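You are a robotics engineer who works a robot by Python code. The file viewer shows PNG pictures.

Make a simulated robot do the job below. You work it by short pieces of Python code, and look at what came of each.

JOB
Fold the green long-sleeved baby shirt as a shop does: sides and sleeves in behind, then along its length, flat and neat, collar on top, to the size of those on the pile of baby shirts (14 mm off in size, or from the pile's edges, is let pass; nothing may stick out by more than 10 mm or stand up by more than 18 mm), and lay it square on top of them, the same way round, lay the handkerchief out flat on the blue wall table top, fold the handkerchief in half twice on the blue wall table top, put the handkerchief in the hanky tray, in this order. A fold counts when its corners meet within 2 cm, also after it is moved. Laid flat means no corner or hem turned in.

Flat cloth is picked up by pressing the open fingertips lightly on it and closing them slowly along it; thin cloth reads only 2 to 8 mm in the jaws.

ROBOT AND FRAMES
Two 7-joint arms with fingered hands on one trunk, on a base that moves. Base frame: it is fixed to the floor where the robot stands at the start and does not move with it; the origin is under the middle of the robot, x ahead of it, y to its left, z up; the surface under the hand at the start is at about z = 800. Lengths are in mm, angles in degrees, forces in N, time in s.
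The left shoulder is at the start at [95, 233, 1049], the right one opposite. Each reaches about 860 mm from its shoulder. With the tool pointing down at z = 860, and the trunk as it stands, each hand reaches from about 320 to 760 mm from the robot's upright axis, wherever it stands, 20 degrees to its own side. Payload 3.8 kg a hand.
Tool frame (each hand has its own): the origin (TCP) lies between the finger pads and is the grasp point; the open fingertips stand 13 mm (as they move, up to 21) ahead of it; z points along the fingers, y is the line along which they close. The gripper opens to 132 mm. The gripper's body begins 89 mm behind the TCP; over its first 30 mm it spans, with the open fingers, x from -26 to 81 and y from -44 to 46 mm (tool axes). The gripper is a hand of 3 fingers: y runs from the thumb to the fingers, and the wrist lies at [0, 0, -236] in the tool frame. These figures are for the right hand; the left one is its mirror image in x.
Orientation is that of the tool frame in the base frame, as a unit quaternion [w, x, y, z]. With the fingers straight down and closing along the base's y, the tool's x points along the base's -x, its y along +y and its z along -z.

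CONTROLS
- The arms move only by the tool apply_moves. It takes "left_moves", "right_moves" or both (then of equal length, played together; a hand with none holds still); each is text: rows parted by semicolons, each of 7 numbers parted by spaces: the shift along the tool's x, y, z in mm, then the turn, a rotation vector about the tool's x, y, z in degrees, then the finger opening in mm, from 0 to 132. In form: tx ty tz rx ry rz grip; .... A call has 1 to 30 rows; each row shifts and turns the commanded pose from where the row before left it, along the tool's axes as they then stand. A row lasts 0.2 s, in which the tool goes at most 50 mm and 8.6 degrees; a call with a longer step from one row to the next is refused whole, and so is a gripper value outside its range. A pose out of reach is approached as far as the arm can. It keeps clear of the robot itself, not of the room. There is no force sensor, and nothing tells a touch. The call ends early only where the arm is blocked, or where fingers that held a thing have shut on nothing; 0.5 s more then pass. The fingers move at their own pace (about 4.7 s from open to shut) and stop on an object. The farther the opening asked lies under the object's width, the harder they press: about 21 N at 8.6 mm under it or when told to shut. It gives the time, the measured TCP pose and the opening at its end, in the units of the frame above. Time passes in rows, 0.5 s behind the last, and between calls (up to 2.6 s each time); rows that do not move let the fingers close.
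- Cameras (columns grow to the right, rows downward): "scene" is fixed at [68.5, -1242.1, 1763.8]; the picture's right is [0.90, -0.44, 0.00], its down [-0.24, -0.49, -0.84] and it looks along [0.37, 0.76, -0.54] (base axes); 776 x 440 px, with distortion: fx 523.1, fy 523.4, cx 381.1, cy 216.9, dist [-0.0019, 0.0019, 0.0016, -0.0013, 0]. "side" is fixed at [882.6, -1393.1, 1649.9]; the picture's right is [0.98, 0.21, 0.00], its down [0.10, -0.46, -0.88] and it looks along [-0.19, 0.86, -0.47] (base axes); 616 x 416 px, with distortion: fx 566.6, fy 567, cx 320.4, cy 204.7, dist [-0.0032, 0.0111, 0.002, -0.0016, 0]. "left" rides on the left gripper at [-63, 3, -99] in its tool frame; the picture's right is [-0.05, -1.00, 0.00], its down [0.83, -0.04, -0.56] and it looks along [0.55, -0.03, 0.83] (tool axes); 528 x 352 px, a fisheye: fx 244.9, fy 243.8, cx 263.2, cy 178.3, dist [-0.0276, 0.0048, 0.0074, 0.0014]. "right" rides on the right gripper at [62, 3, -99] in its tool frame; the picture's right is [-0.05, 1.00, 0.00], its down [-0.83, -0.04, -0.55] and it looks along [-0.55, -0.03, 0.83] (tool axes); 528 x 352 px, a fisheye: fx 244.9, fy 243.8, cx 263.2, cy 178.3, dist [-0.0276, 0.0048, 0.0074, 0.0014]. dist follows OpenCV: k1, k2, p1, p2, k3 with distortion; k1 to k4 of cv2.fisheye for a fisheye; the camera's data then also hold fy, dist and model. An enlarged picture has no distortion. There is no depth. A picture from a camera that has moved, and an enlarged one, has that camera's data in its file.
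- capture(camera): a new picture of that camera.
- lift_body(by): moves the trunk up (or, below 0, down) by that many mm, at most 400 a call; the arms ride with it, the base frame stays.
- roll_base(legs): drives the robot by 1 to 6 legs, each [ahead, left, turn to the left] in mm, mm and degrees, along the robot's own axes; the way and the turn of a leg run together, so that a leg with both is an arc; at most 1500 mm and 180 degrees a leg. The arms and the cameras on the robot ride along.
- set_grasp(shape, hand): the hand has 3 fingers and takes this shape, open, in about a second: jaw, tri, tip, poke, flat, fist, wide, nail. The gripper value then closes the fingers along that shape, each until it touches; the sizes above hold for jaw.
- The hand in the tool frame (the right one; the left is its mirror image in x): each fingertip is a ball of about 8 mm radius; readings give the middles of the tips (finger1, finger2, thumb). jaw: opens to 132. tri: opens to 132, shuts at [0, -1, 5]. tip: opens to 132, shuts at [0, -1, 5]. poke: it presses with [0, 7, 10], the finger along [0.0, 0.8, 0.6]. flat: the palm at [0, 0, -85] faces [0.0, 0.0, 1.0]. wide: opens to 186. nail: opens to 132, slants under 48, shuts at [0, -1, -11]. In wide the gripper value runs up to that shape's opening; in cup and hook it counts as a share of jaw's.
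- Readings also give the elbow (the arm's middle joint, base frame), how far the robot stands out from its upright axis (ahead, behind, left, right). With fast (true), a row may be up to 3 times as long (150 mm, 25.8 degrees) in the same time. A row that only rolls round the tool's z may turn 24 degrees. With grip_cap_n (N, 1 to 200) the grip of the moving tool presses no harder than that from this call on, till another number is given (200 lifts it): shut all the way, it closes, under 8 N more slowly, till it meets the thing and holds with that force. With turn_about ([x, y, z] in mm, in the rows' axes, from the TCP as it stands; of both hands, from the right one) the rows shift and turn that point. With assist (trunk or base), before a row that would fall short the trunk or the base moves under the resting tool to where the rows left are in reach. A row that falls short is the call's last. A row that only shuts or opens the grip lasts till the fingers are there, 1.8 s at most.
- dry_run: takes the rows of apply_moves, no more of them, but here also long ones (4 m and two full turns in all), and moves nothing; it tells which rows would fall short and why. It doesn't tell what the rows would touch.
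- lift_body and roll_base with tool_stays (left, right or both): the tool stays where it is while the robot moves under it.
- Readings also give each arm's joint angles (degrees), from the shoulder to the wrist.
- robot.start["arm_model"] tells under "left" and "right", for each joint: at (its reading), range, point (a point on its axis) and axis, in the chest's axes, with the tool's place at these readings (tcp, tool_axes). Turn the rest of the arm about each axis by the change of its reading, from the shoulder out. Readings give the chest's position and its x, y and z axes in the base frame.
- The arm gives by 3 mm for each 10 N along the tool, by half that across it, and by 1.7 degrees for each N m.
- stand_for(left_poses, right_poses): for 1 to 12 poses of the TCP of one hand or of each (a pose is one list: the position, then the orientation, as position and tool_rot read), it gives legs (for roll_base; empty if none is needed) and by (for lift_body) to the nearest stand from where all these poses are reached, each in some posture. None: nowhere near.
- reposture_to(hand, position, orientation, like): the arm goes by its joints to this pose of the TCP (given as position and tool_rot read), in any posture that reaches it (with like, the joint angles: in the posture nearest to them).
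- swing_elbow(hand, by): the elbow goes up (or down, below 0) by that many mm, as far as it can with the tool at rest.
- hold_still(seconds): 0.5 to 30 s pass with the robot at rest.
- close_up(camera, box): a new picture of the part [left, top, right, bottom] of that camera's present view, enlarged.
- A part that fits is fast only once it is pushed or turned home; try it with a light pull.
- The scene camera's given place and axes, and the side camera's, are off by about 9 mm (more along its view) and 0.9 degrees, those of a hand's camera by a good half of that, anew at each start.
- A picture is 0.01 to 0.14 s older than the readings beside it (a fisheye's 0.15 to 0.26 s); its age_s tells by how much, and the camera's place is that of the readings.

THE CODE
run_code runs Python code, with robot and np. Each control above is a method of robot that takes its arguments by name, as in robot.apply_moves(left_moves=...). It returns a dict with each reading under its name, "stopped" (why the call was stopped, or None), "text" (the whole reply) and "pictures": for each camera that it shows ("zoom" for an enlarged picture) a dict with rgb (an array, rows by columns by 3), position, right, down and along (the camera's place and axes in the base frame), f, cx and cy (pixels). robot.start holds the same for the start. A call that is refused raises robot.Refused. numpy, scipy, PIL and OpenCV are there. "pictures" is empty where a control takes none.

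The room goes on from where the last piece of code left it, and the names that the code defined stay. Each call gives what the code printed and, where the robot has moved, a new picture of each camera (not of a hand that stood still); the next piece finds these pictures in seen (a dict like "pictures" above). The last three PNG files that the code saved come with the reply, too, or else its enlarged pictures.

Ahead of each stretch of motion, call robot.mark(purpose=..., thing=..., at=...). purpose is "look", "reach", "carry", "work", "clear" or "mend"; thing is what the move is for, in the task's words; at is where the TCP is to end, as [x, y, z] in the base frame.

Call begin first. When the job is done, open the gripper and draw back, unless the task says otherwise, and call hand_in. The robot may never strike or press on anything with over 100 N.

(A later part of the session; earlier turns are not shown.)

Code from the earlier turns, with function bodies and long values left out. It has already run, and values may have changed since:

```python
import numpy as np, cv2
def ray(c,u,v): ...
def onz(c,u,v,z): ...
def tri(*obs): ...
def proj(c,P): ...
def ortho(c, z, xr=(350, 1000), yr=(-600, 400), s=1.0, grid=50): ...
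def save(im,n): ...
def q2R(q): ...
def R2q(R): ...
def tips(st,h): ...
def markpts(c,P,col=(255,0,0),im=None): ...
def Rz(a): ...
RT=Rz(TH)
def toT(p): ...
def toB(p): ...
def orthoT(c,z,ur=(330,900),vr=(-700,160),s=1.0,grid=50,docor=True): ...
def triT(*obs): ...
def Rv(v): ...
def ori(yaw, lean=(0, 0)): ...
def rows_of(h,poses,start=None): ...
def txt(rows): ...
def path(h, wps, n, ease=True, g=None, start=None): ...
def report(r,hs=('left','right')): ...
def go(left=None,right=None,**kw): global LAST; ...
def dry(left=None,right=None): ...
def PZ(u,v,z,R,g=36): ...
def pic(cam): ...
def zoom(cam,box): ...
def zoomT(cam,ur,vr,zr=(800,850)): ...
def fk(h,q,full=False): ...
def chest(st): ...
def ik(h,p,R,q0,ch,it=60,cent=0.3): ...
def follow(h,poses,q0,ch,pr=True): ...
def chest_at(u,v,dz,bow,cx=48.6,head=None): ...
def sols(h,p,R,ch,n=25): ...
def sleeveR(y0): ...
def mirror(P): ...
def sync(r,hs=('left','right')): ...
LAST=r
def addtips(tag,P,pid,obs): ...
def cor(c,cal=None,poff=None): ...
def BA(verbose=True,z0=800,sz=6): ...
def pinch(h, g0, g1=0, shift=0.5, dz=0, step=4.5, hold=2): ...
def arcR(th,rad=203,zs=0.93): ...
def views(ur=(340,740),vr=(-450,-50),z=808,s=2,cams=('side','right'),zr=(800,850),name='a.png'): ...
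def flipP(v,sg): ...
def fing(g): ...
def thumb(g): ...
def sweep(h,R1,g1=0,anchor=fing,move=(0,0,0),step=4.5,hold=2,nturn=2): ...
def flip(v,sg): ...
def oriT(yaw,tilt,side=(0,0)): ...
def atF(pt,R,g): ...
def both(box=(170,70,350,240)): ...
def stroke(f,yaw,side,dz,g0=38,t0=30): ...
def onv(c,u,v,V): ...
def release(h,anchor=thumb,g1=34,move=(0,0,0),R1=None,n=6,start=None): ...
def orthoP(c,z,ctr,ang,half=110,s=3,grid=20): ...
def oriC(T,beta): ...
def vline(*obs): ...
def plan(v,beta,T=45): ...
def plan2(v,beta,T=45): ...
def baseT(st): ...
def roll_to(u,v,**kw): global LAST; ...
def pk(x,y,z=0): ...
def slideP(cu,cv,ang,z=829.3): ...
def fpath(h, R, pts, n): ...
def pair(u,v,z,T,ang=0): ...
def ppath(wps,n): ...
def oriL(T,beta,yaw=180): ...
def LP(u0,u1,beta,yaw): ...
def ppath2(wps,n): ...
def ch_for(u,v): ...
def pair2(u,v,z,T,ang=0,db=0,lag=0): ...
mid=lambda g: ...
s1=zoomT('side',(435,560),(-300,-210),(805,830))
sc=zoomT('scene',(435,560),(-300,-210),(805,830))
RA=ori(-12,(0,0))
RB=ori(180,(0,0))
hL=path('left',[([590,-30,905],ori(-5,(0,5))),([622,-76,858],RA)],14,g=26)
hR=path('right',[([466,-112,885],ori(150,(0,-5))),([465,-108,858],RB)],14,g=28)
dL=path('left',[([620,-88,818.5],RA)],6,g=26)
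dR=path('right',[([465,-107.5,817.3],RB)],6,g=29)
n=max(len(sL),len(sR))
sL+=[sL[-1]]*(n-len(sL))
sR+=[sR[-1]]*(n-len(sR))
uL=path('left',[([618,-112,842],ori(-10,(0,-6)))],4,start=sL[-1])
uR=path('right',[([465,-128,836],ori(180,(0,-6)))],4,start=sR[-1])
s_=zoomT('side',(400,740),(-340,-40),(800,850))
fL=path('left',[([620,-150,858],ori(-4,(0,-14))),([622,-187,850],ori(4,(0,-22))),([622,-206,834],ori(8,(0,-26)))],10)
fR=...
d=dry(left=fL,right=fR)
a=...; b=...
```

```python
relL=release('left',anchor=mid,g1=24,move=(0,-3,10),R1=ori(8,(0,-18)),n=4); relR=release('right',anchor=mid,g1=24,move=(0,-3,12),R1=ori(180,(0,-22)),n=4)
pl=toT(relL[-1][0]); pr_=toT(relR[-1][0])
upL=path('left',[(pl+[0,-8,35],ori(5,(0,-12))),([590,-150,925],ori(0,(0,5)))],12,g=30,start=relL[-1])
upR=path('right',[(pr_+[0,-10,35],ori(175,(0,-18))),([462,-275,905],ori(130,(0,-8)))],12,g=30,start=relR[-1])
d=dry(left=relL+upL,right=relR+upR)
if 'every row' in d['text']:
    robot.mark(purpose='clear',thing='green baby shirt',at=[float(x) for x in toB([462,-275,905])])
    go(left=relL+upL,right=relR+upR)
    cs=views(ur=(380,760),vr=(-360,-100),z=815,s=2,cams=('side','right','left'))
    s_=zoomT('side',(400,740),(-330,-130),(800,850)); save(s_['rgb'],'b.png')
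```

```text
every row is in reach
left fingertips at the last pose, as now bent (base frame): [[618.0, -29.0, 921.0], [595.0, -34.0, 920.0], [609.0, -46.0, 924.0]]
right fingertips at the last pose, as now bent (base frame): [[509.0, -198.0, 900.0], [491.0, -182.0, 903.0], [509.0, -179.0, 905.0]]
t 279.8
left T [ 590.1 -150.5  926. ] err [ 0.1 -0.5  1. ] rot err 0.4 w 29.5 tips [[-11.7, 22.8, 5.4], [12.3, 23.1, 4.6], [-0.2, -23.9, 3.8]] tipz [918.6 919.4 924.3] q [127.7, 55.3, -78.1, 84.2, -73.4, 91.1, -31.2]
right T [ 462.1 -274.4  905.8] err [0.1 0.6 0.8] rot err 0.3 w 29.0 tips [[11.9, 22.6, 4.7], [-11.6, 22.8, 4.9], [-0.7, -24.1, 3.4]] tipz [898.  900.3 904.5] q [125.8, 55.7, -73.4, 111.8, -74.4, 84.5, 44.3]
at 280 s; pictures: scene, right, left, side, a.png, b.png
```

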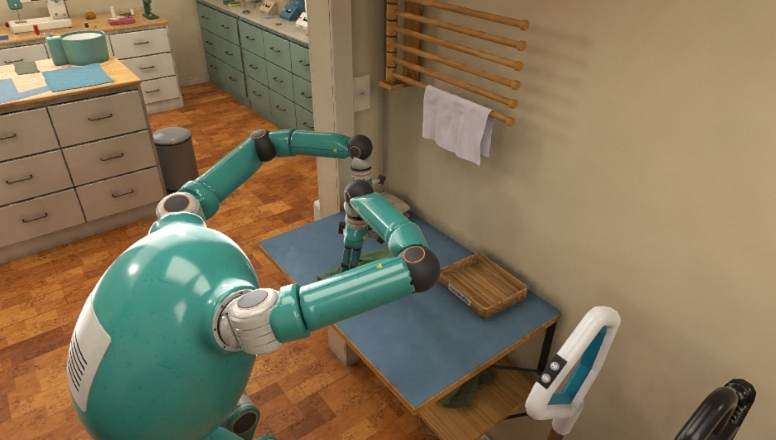

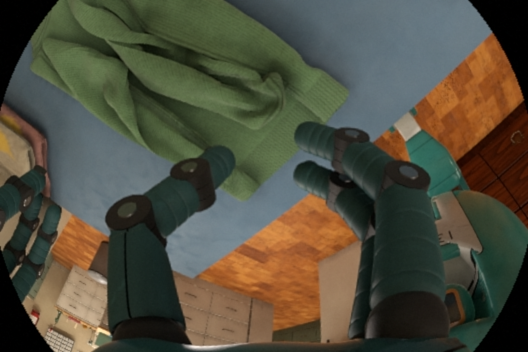

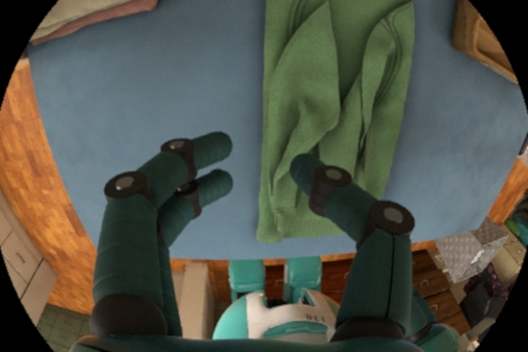

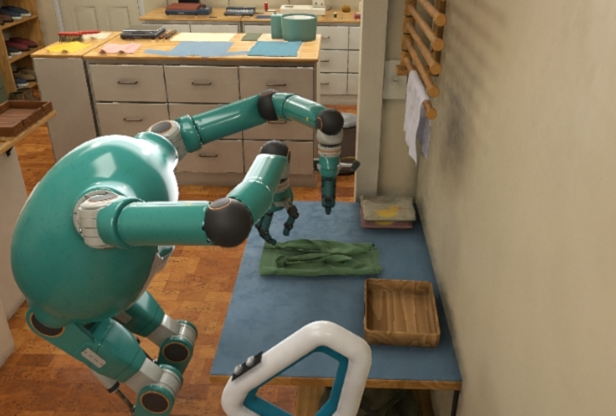

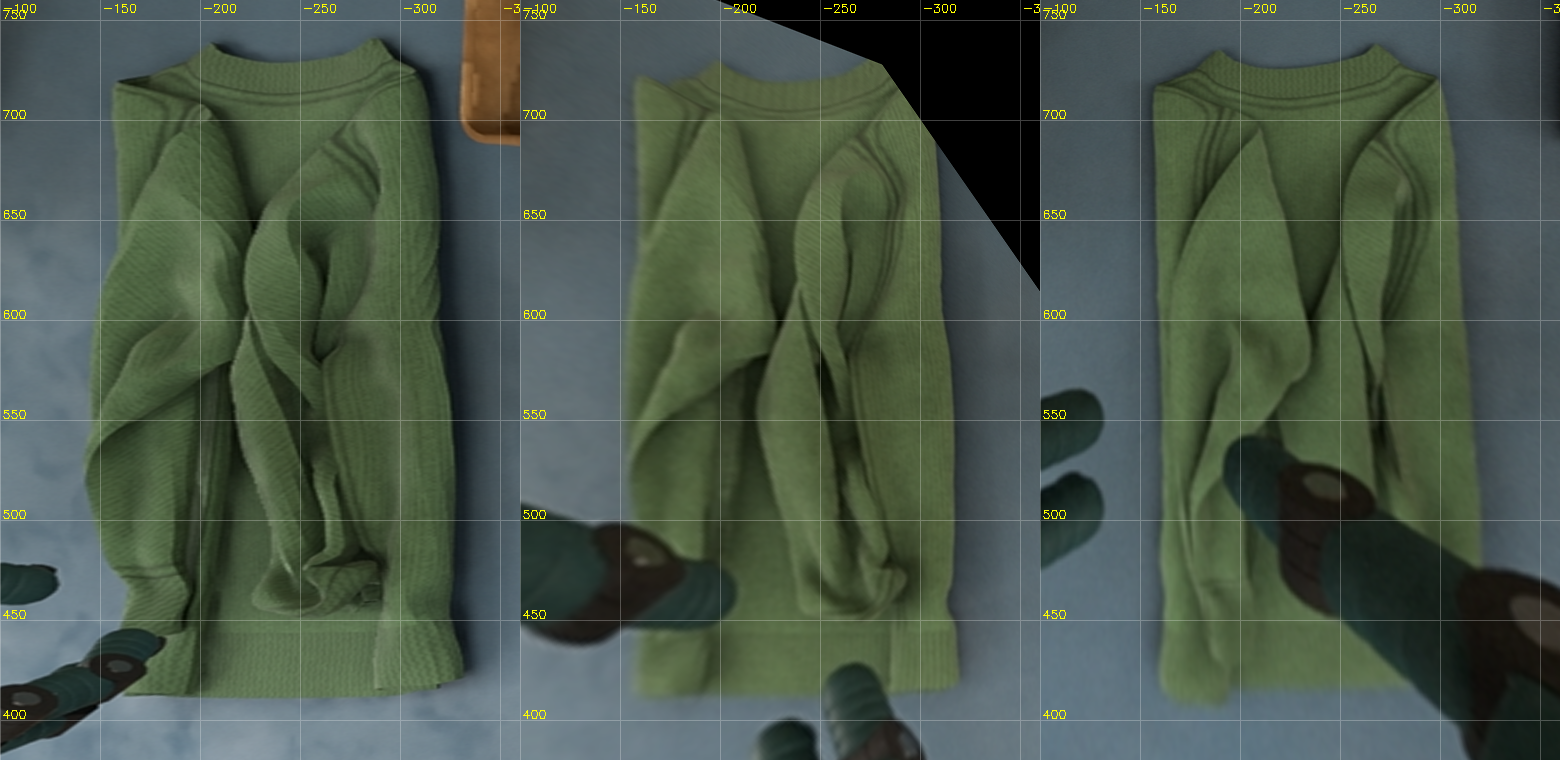

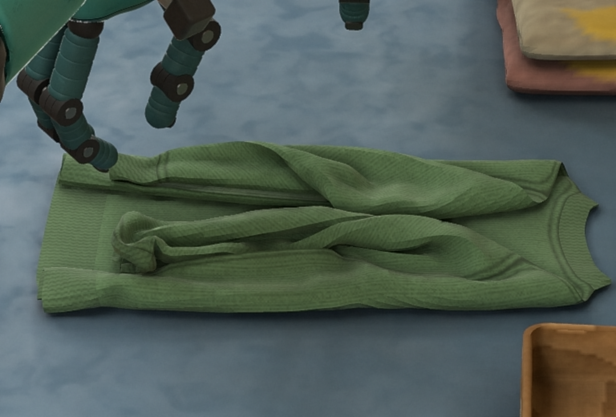

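```python
a=zoom('right',[70,20,300,190]); b=zoom('left',[250,60,410,250]); s_=zoomT('side',(420,620),(-300,-150),(805,835))
save(a['rgb'],'a.png'); save(b['rgb'],'b.png'); save(s_['rgb'],'c.png')
```

```text
at 280 s; pictures: a.png, b.png, c.png
```

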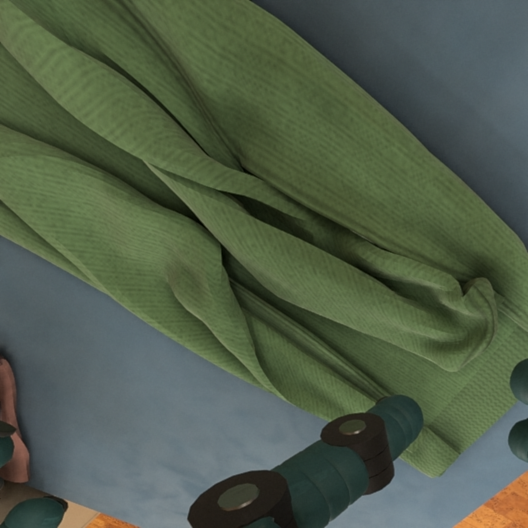

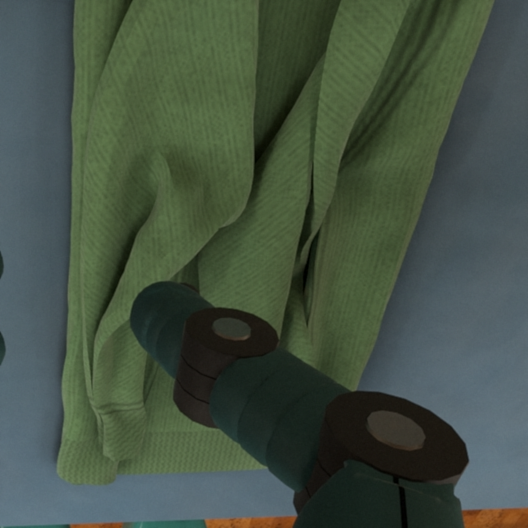

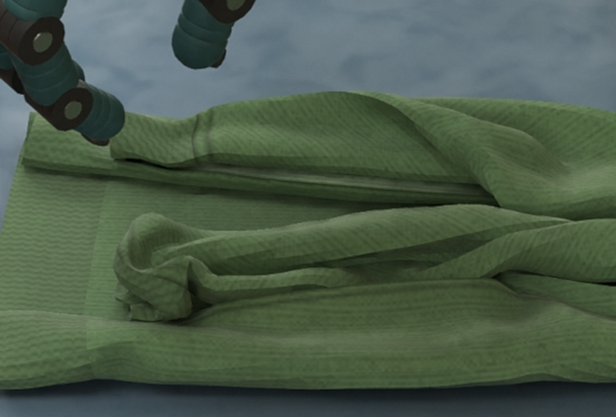

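```python
print('L cuff seam far',triT((s_,206,112),(b,93,404)))
print('L cuff seam near',triT((s_,197,163),(b,143,402)))
print('L cuff end near',triT((s_,112,158),(b,137,447)), triT((s_,125,112),(b,110,462)))
print('L diag apex',triT((s_,492,195),(b,243,218),(a,222,250)))
print('L diag outer',triT((s_,365,93),(a,272,390)), triT((s_,365,93),(b,110,305)))
print('hem L flap corner',triT((s_,23,165),(b,113,482)))
print('R cuff peak',triT((s_,189,257),(a,462,283)))
print('R cuff inner',triT((s_,150,214),(a,450,372)))
print('R cuff outer',triT((s_,190,310),(a,487,280)))
print('R armpit',triT((s_,498,277),(a,243,168)))
for px in [(110,305),(97,350),(93,404),(150,215),(160,155)]:
    print(px,[np.round(toT(onz(cor(b),*px,z))).tolist() for z in (820,830,840)])
for px in [(240,100),(300,93),(350,92),(250,168),(350,178)]:
    print('side',px,[np.round(toT(onz(cor(s_),*px,z))).tolist() for z in (815,825,835)])
```

```text
L cuff seam far (array([ 476.9, -175.8,  824.5]), [0.8, 0.8])
L cuff seam near (array([ 475.4, -202.6,  820.7]), [0.0, 0.0])
L cuff end near (array([ 445.6, -202.8,  822.6]), [0.5, 0.5]) (array([ 447.8, -186.8,  832.8]), [2.1, 2.1])
L diag apex (array([ 577.8, -229.7,  827. ]), [0.7, 0.3, 0.8])
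L diag outer (array([ 532.6, -175.1,  834.3]), [0.6, 0.6]) (array([ 535.7, -177.2,  832.7]), [4.1, 4.1])
hem L flap corner (array([ 412.3, -194.3,  815.2]), [2.4, 2.4])
R cuff peak (array([ 481.5, -290.9,  840. ]), [0.8, 0.8])
R cuff inner (array([ 461.1, -247.1,  828.9]), [2.4, 2.4])
R cuff outer (array([ 476.4, -294.5,  822.6]), [4.5, 4.5])
R armpit (array([ 581.1, -264.1,  817.4]), [0.0, 0.0])
(110, 305) [[533.0, -180.0, 820.0], [539.0, -178.0, 830.0], [545.0, -176.0, 840.0]]
(97, 350) [[508.0, -176.0, 820.0], [515.0, -174.0, 830.0], [522.0, -173.0, 840.0]]
(93, 404) [[474.0, -177.0, 820.0], [483.0, -175.0, 830.0], [491.0, -173.0, 840.0]]
(150, 215) [[576.0, -193.0, 820.0], [580.0, -190.0, 830.0], [584.0, -188.0, 840.0]]
(160, 155) [[600.0, -194.0, 820.0], [603.0, -191.0, 830.0], [606.0, -188.0, 840.0]]
side (240, 100) [[486.0, -151.0, 815.0], [488.0, -167.0, 825.0], [489.0, -183.0, 835.0]]
side (300, 93) [[507.0, -145.0, 815.0], [508.0, -161.0, 825.0], [510.0, -178.0, 835.0]]
side (350, 92) [[525.0, -143.0, 815.0], [526.0, -160.0, 825.0], [527.0, -176.0, 835.0]]
side (250, 168) [[493.0, -196.0, 815.0], [494.0, -212.0, 825.0], [496.0, -228.0, 835.0]]
side (350, 178) [[528.0, -201.0, 815.0], [529.0, -217.0, 825.0], [530.0, -232.0, 835.0]]
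at 280 s; pictures: none, as the robot has not moved
```

```python
RR=ori(135)
dR=path('right',[([473,-286,865],RR),([474,-287,834],RR)],6,g=26)
sR=[(dR[-1][0],RR,g) for g in (20,14,8,2,0,0)]
uR=path('right',[([478,-290,865],ori(130)),([488,-292,900],ori(120))],6,start=sR[-1])
robot.mark(purpose='mend',thing='green baby shirt right sleeve',at=[float(x) for x in toB([474,-287,834])])
d=dry(right=dR+sR+uR)
go(right=dR+sR+uR,grip_cap_n=6)
s_=zoomT('side',(420,720),(-320,-150),(805,910)); b=zoom('left',[250,30,450,270]); a=zoom('right',[100,20,340,230])
save(s_['rgb'],'a.png'); save(np.hstack([b['rgb'],a['rgb']]),'b.png')
```

```text
every row is in reach
right fingertips at the last pose, as now bent (base frame): [[524.0, -221.0, 896.0], [508.0, -203.0, 896.0], [552.0, -181.0, 897.0]]
STOPPED stopped in row 18 (right hand): the held thing left the tool; the commanded pose is now the measured one
time: 284.2
left_position: [607.9, -38.8, 925.7]
left_tool_rot: [0.002, -0.095, 0.995, -0.044]
left_gripper_width: 29.5
left_shape: jaw
left_fingertips: [[-11.7, 22.8, 5.4], [12.3, 23.1, 4.6], [-0.2, -23.9, 3.8]]
left_joint angles: [127.7, 55.3, -78.1, 84.2, -73.4, 91.1, -31.2]
left_elbow: [385.0, 181.0, 1127.0]
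right_position: [532.0, -197.0, 897.4]
right_tool_rot: [-0.001, 0.913, -0.407, 0.002]
right_gripper_width: 0.0
right_shape: jaw
right_fingertips: [[11.4, 4.9, 5.4], [-12.0, 5.1, 5.4], [-0.6, -6.0, 3.8]]
right_joint angles: [127.9, 52.6, -77.4, 105.7, -75.7, 90.1, 49.7]
right_elbow: [511.0, -494.9, 1125.9]
right joints allow a turn about the tool's z of: [140.0, -220.0]
trunk travel left (down, up): [-338.0, 144.0]
robot x, y, heading: [68.1, -233.4, 10.1]
stands out: [660.0, 280.0, 420.0, 400.0]
chest position: [114.2, -223.6, 1037.1]
chest axes: [[0.8523, 0.1516, -0.5005], [-0.1751, 0.9846, 0.0], [0.4928, 0.0877, 0.8657]]
stopped in row 18 (right hand): the held thing left the tool; the commanded pose is now the measured one
t 284.2
right T [ 486.6 -291.6  897.4] err [-1.4  0.4 -2.6] rot err 1.4 w 0.0 tips [[11.4, 4.9, 5.4], [-12.0, 5.1, 5.4], [-0.6, -6.0, 3.8]] tipz [892.  891.9 893.6] q [127.9, 52.6, -77.4, 105.7, -75.7, 90.1, 49.7]
at 284 s; pictures: scene, right, side, a.png, b.png
```

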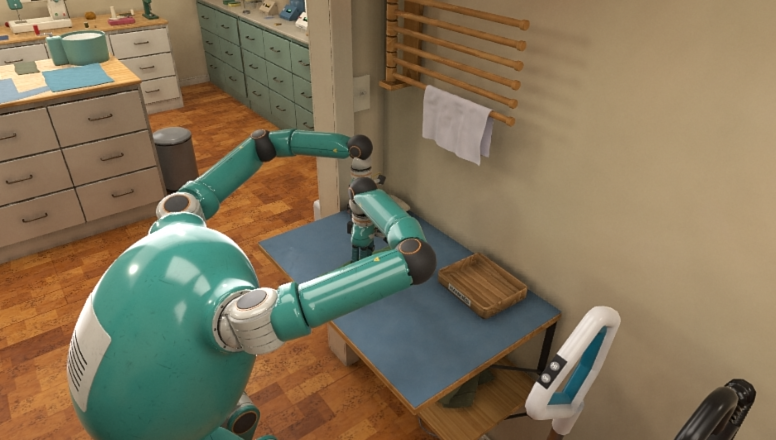

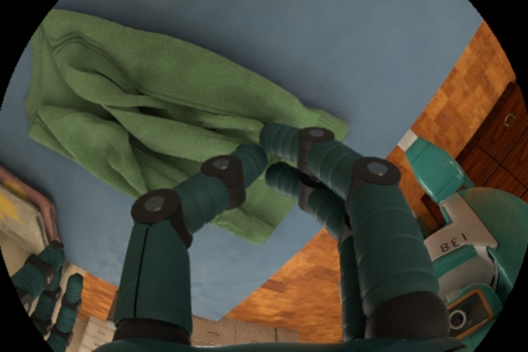

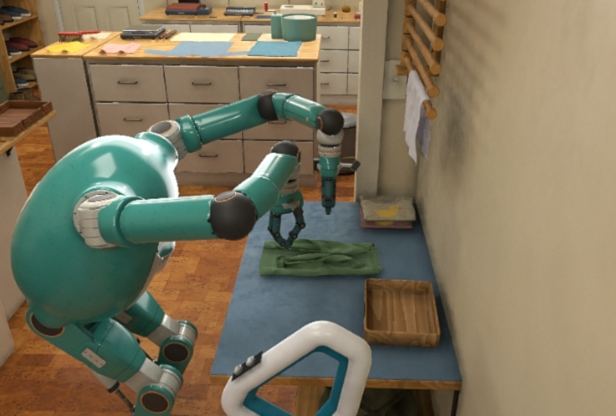

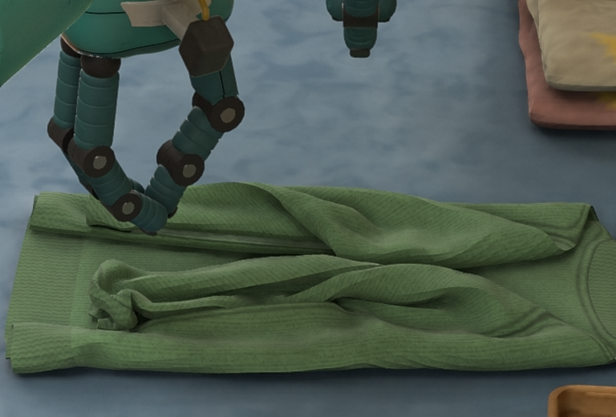

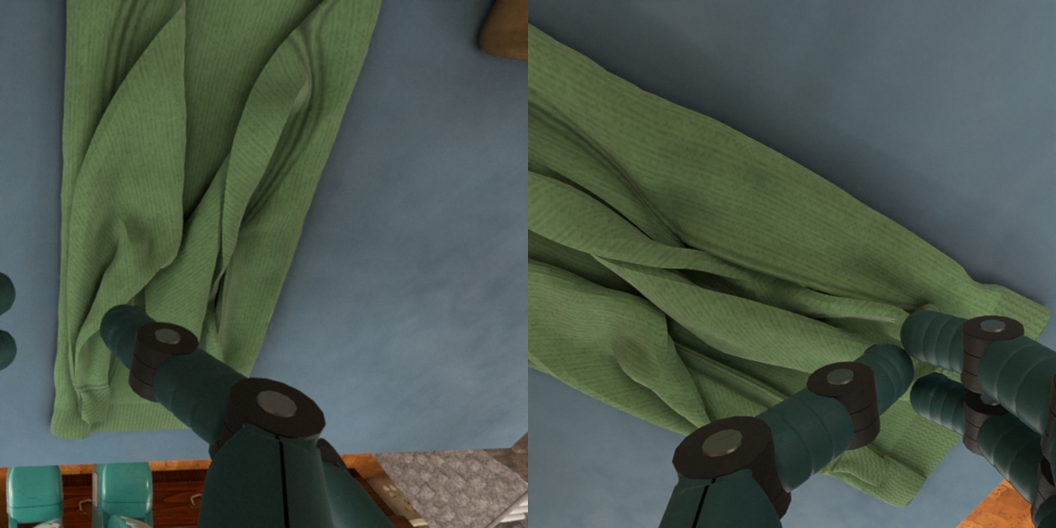

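```python
sync(LAST)
print('peak',triT((s1,232,215),(sc,403,253)))
print('crest mid',triT((s1,160,238),(sc,325,297)))
print('foot',triT((s1,143,312),(sc,345,345)))
print('outer foot',triT((s1,232,303),(sc,413,335)))
a=zoom('right',[215,100,320,200]); s_=zoomT('side',(440,520),(-300,-220),(805,835))
save(a['rgb'],'a.png'); save(s_['rgb'],'b.png')
```

```text
peak (array([ 480.5, -283.6,  833.9]), [0.0, 0.0])
crest mid (array([ 463.7, -272.9,  820.6]), [0.1, 0.1])
foot (array([ 461.7, -284.7,  811.5]), [2.0, 2.0])
outer foot (array([ 479.8, -288.2,  812.7]), [1.6, 1.6])
at 284 s; pictures: a.png, b.png
```

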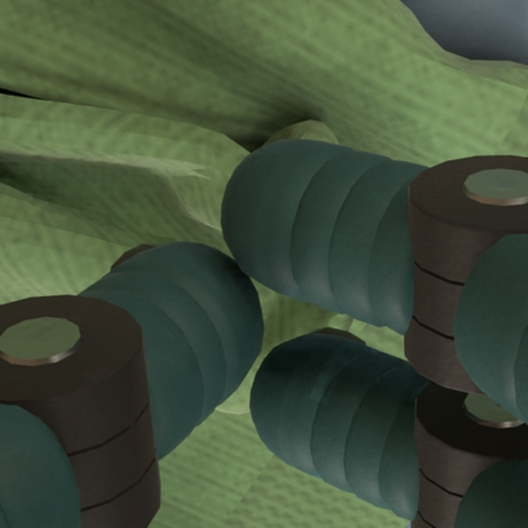

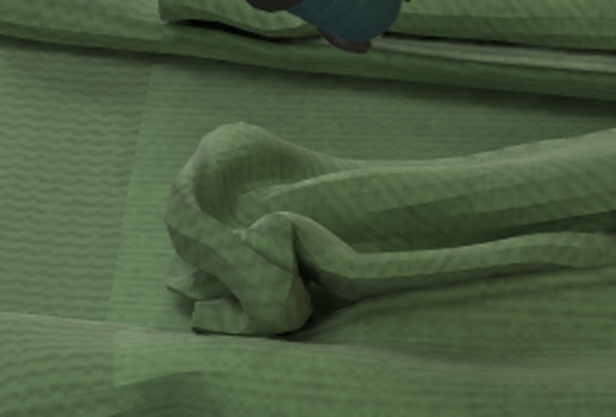

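```python
RR=ori(180,(0,-3))
pR=toT(toB([507,-289,820.5])-RR@fing(28)); print(pR)
dR=path('right',[([500,-275,880],ori(150,(0,-2))),(pR+[0,0,25],RR),(pR,RR)],12,g=28)
robot.mark(purpose='mend',thing='green baby shirt right sleeve',at=[float(x) for x in pR@RT.T])
go(right=dR)
sR=pinch('right',28,shift=-0.5)
p1=toT(sR[-1][0])
uR=path('right',[(p1+[3,0,45],RR)],5,start=sR[-1])
go(right=sR+uR,grip_cap_n=12)
s_=zoomT('side',(420,720),(-320,-150),(805,880)); b=zoom('left',[250,30,450,270]); a=zoom('right',[150,20,390,260])
save(s_['rgb'],'a.png'); save(np.hstack([b['rgb'],a['rgb']]),'b.png')
```

```text
[ 507.  -267.   826.7]
t 287.0
right T [ 507.  -266.9  826.8] err [0.  0.1 0.1] rot err 0.2 w 26.9 tips [[12.0, 22.1, 6.3], [-12.4, 22.0, 5.4], [0.1, -21.7, 4.6]] tipz [819.4 820.3 823.3] q [118.4, 47.4, -77.0, 101.4, -84.5, 84.9, -10.4]
t 290.2
right T [ 510.4 -278.9  871. ] err [ 0.4  0.  -0. ] rot err 0.1 w 1.9 tips [[11.8, 5.7, 3.9], [-11.5, 7.2, 4.2], [0.1, -5.6, 1.7]] tipz [866.8 866.5 869.6] q [121.5, 50.0, -74.1, 101.1, -80.5, 89.0, -12.1]
at 290 s; pictures: scene, right, side, a.png, b.png
```

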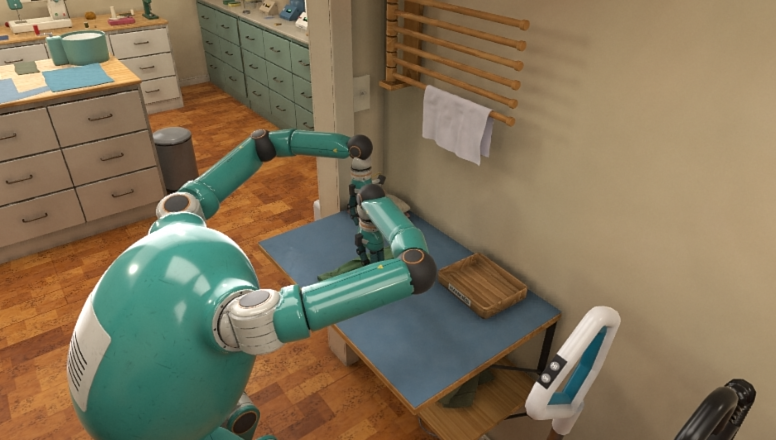

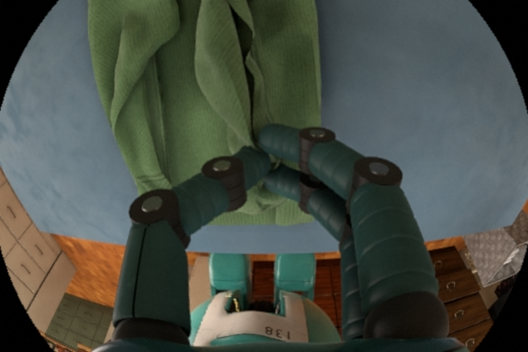

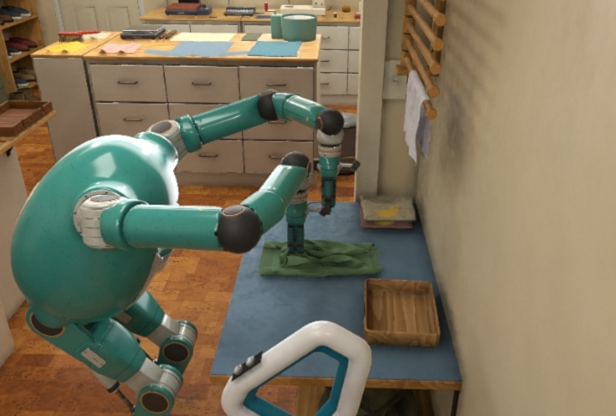

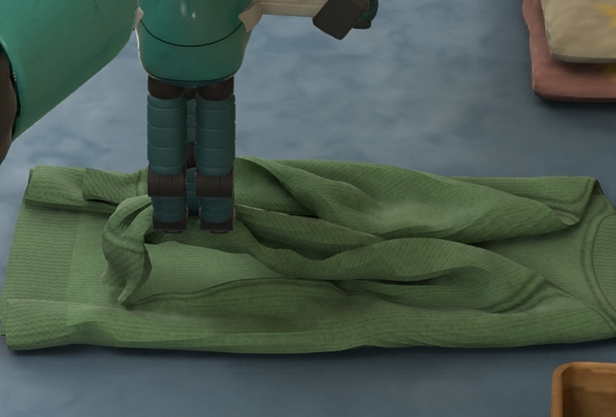

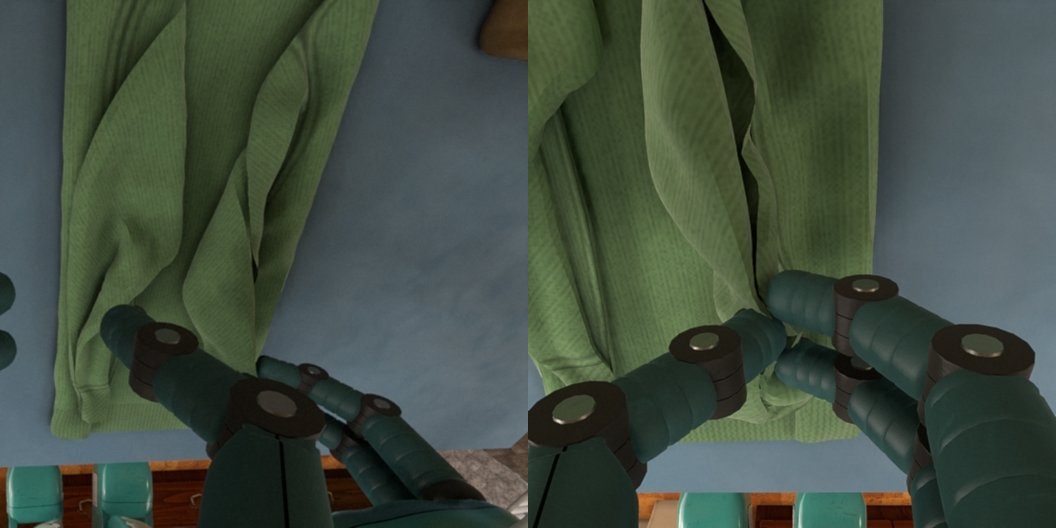

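```python
s_=zoomT('side',(440,600),(-310,-220),(805,875)); sc=zoomT('scene',(440,600),(-310,-220),(805,875)); a=zoom('right',[215,130,320,235])
save(s_['rgb'],'a.png'); save(sc['rgb'],'b.png'); save(a['rgb'],'c.png')
```

```text
at 290 s; pictures: a.png, b.png, c.png
```

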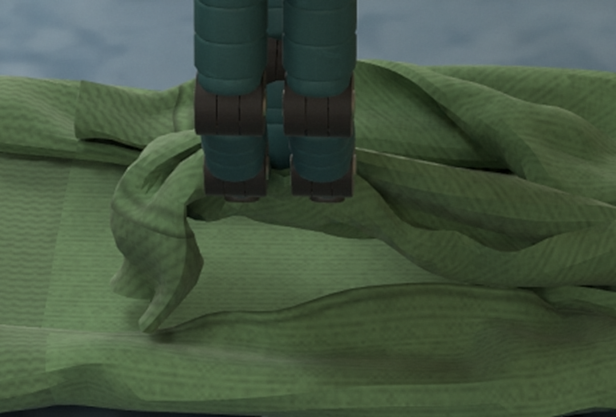

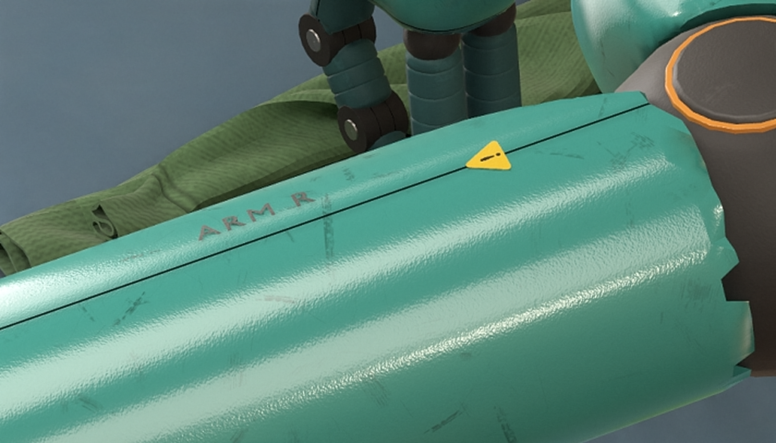

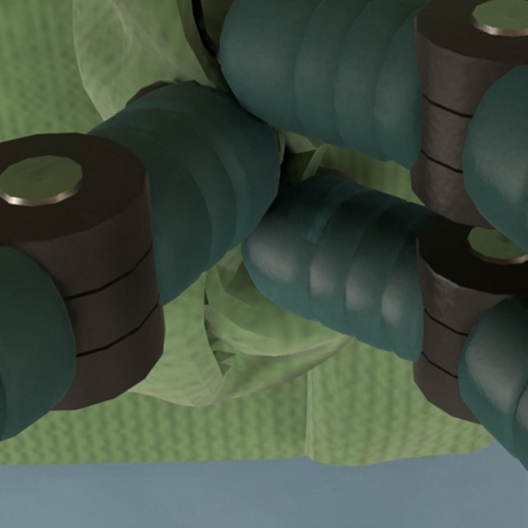

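```python
m1=path('right',[([520,-284,874],ori(180,(38,-3)))],8)
d=dry(right=m1)
if 'every row' in d['text']:
    go(right=m1)
    s_=zoomT('side',(420,640),(-310,-220),(805,885)); save(s_['rgb'],'a.png')
```

```text
every row is in reach
right fingertips at the last pose, as now bent (base frame): [[571.0, -188.0, 863.0], [553.0, -193.0, 878.0], [561.0, -178.0, 872.0]]
t 292.4
right T [ 519.7 -284.2  873.8] err [-0.3 -0.2 -0.2] rot err 0.3 w 1.9 tips [[11.8, 5.7, 3.9], [-11.5, 7.2, 4.2], [0.3, -5.3, 2.3]] tipz [863.1 877.3 872.1] q [121.9, 34.2, -82.3, 54.6, -51.3, 111.1, -38.6]
at 292 s; pictures: scene, right, side, a.png
```

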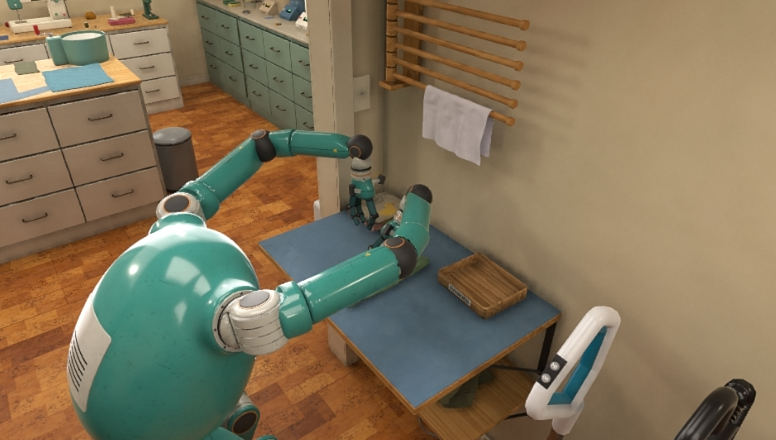

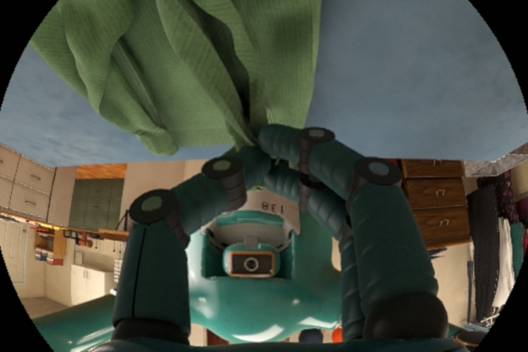

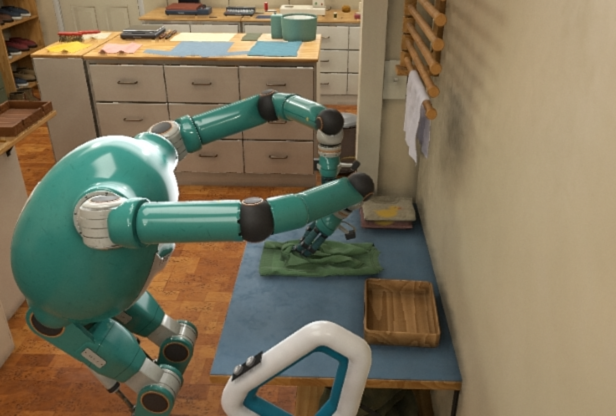

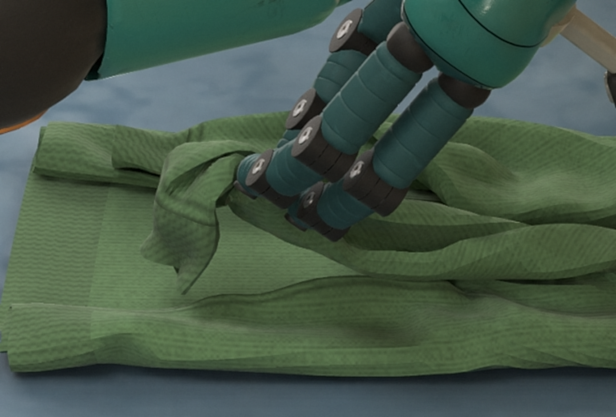

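```python
m2=path('right',[([520,-284,860],ori(180,(34,-3))),([536,-284,843],ori(180,(22,-3))),([553,-284,834],ori(180,(10,-3)))],9)
relR=release('right',anchor=mid,g1=26,move=(0,0,10),n=4,start=m2[-1])
pr_=toT(relR[-1][0])
upR=path('right',[(pr_+[-5,0,30],ori(180,(5,-3))),([490,-285,890],ori(180,(0,-3)))],7,g=26,start=relR[-1])
d=dry(right=m2+relR+upR)
if 'every row' in d['text']:
    go(right=m2+relR+upR)
    s_=zoomT('side',(420,680),(-310,-200),(805,850)); a=zoom('right',[170,10,350,190]); save(s_['rgb'],'a.png'); save(a['rgb'],'b.png')
    save(orthoT(a,815,(420,620),(-340,-180),4,grid=20),'c.png')
```

```text
every row is in reach
right fingertips at the last pose, as now bent (base frame): [[547.0, -194.0, 885.0], [524.0, -199.0, 885.0], [533.0, -185.0, 888.0]]
t 297.5
right T [ 489.8 -285.9  889.6] err [-0.2 -0.9 -0.4] rot err 0.2 w 26.2 tips [[11.9, 20.6, 4.6], [-11.6, 20.5, 4.5], [-0.2, -22.5, 4.6]] tipz [884.  884.1 886.1] q [131.1, 54.1, -82.9, 106.1, -73.5, 83.3, -10.7]
at 298 s; pictures: scene, right, side, a.png, b.png, c.png
```

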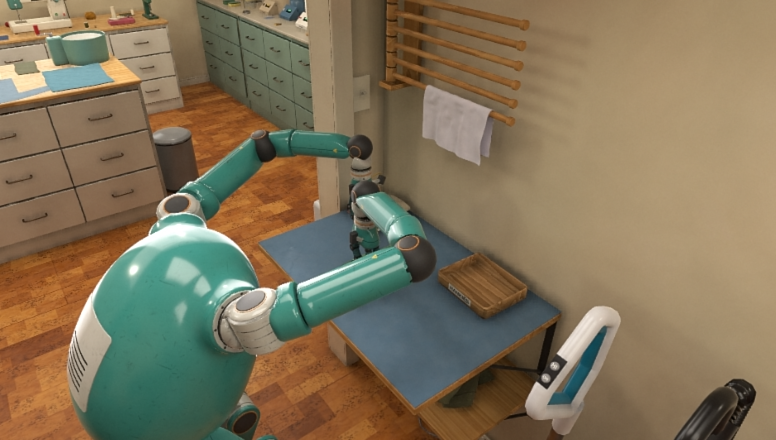

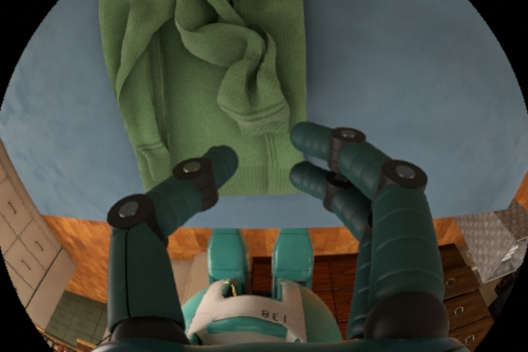

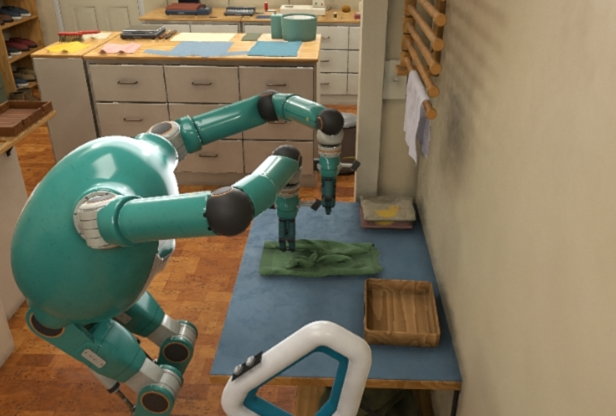

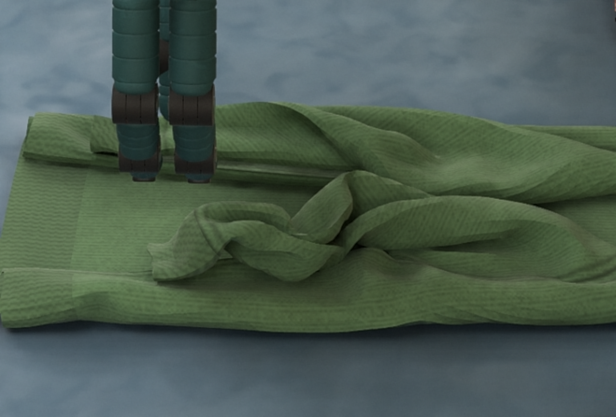

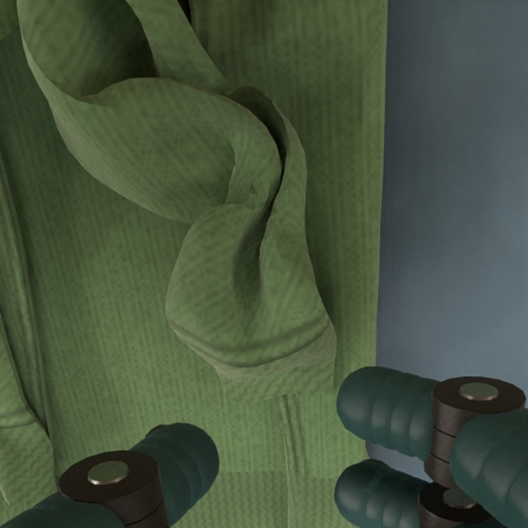

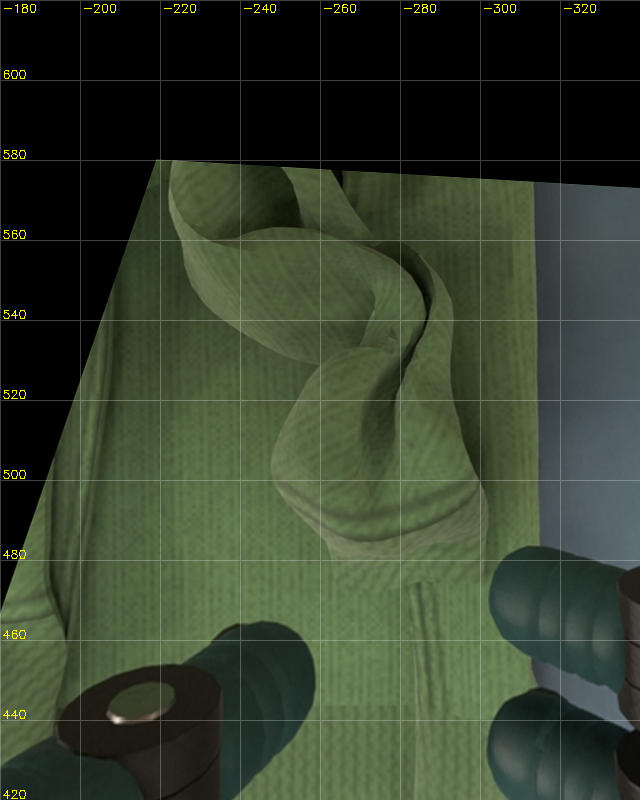

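```python
RR=ori(180,(0,0))
pR=toT(toB([490,-307,823.5])-RR@fing(22)); print(pR)
dR=path('right',[(pR,RR)],6,g=22)
go(right=dR)
sR=pinch('right',22,shift=-0.5,dz=-1)
p1=toT(sR[-1][0])
uR=path('right',[(p1+[-2,2,35],RR),([488,-292,900],ori(180,(15,0)))],8,start=sR[-1])
go(right=sR+uR,grip_cap_n=14)
s_=zoomT('side',(420,720),(-320,-180),(805,905)); b=zoom('left',[250,30,450,270]); a=zoom('right',[150,20,390,260])
save(s_['rgb'],'a.png'); save(np.hstack([b['rgb'],a['rgb']]),'b.png')
```

```text
[ 490.  -287.7  828.5]
t 299.2
right T [ 489.8 -287.7  828.7] err [-0.2  0.   0.2] rot err 0.4 w 21.1 tips [[11.8, 19.0, 6.0], [-12.5, 17.9, 6.5], [-0.1, -20.0, 4.5]] tipz [822.6 822.1 824.3] q [127.2, 51.1, -87.8, 106.7, -79.3, 79.4, -8.7]
t 302.8
right T [ 488.5 -292.3  899.6] err [ 0.5 -0.3 -0.4] rot err 0.3 w 4.3 tips [[12.1, 7.1, 3.9], [-12.4, 6.4, 3.9], [-0.2, -5.7, 1.3]] tipz [892.7 899.1 898.4] q [129.5, 49.0, -82.3, 90.7, -61.2, 94.3, -20.3]
at 303 s; pictures: scene, right, side, a.png, b.png
```

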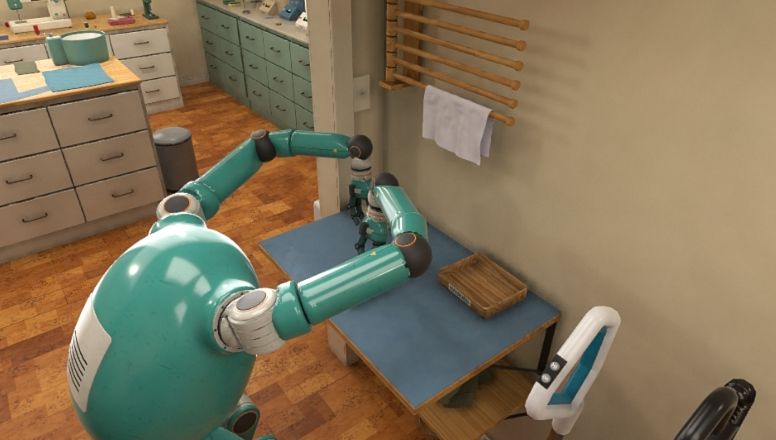

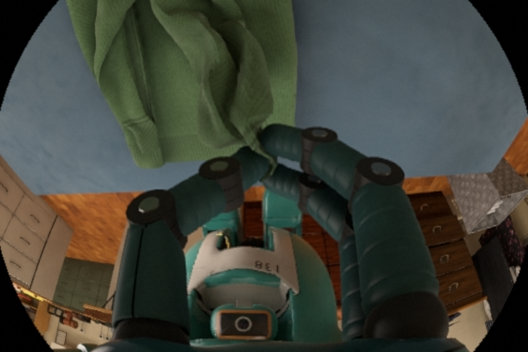

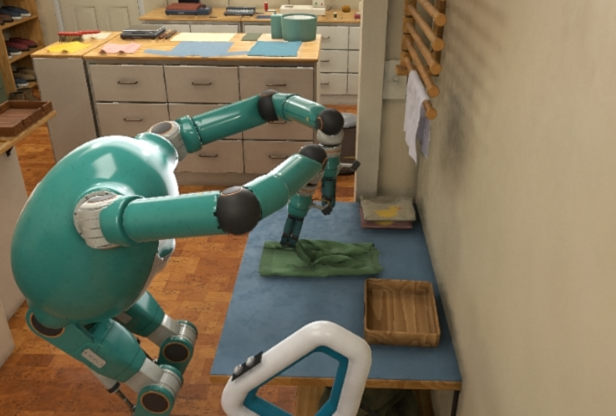

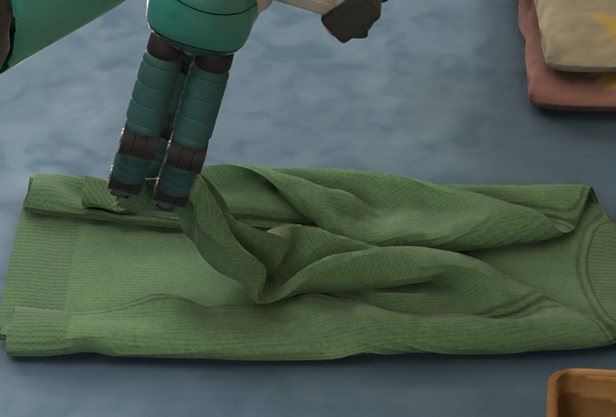

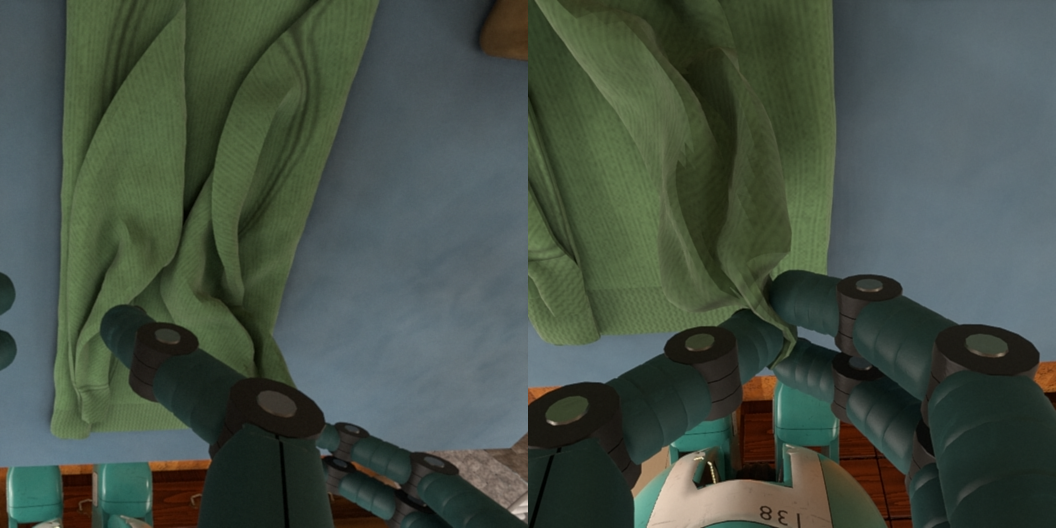

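```python
go(right=path('right',[([460,-294,890],ori(180,(5,0)))],5))
s_=zoomT('side',(420,720),(-320,-180),(805,905)); b=zoom('left',[250,30,450,270]); a=zoom('right',[150,10,390,250])
save(s_['rgb'],'a.png'); save(np.hstack([b['rgb'],a['rgb']]),'b.png')
```

```text
t 304.2
right T [ 459.9 -294.7  889.7] err [-0.1 -0.7 -0.3] rot err 0.3 w 4.3 tips [[12.1, 7.1, 3.9], [-12.4, 6.4, 3.9], [-0.2, -5.7, 1.3]] tipz [884.7 886.9 888.4] q [131.4, 53.9, -83.8, 107.5, -68.6, 85.8, -9.6]
at 304 s; pictures: scene, right, side, a.png, b.png
```

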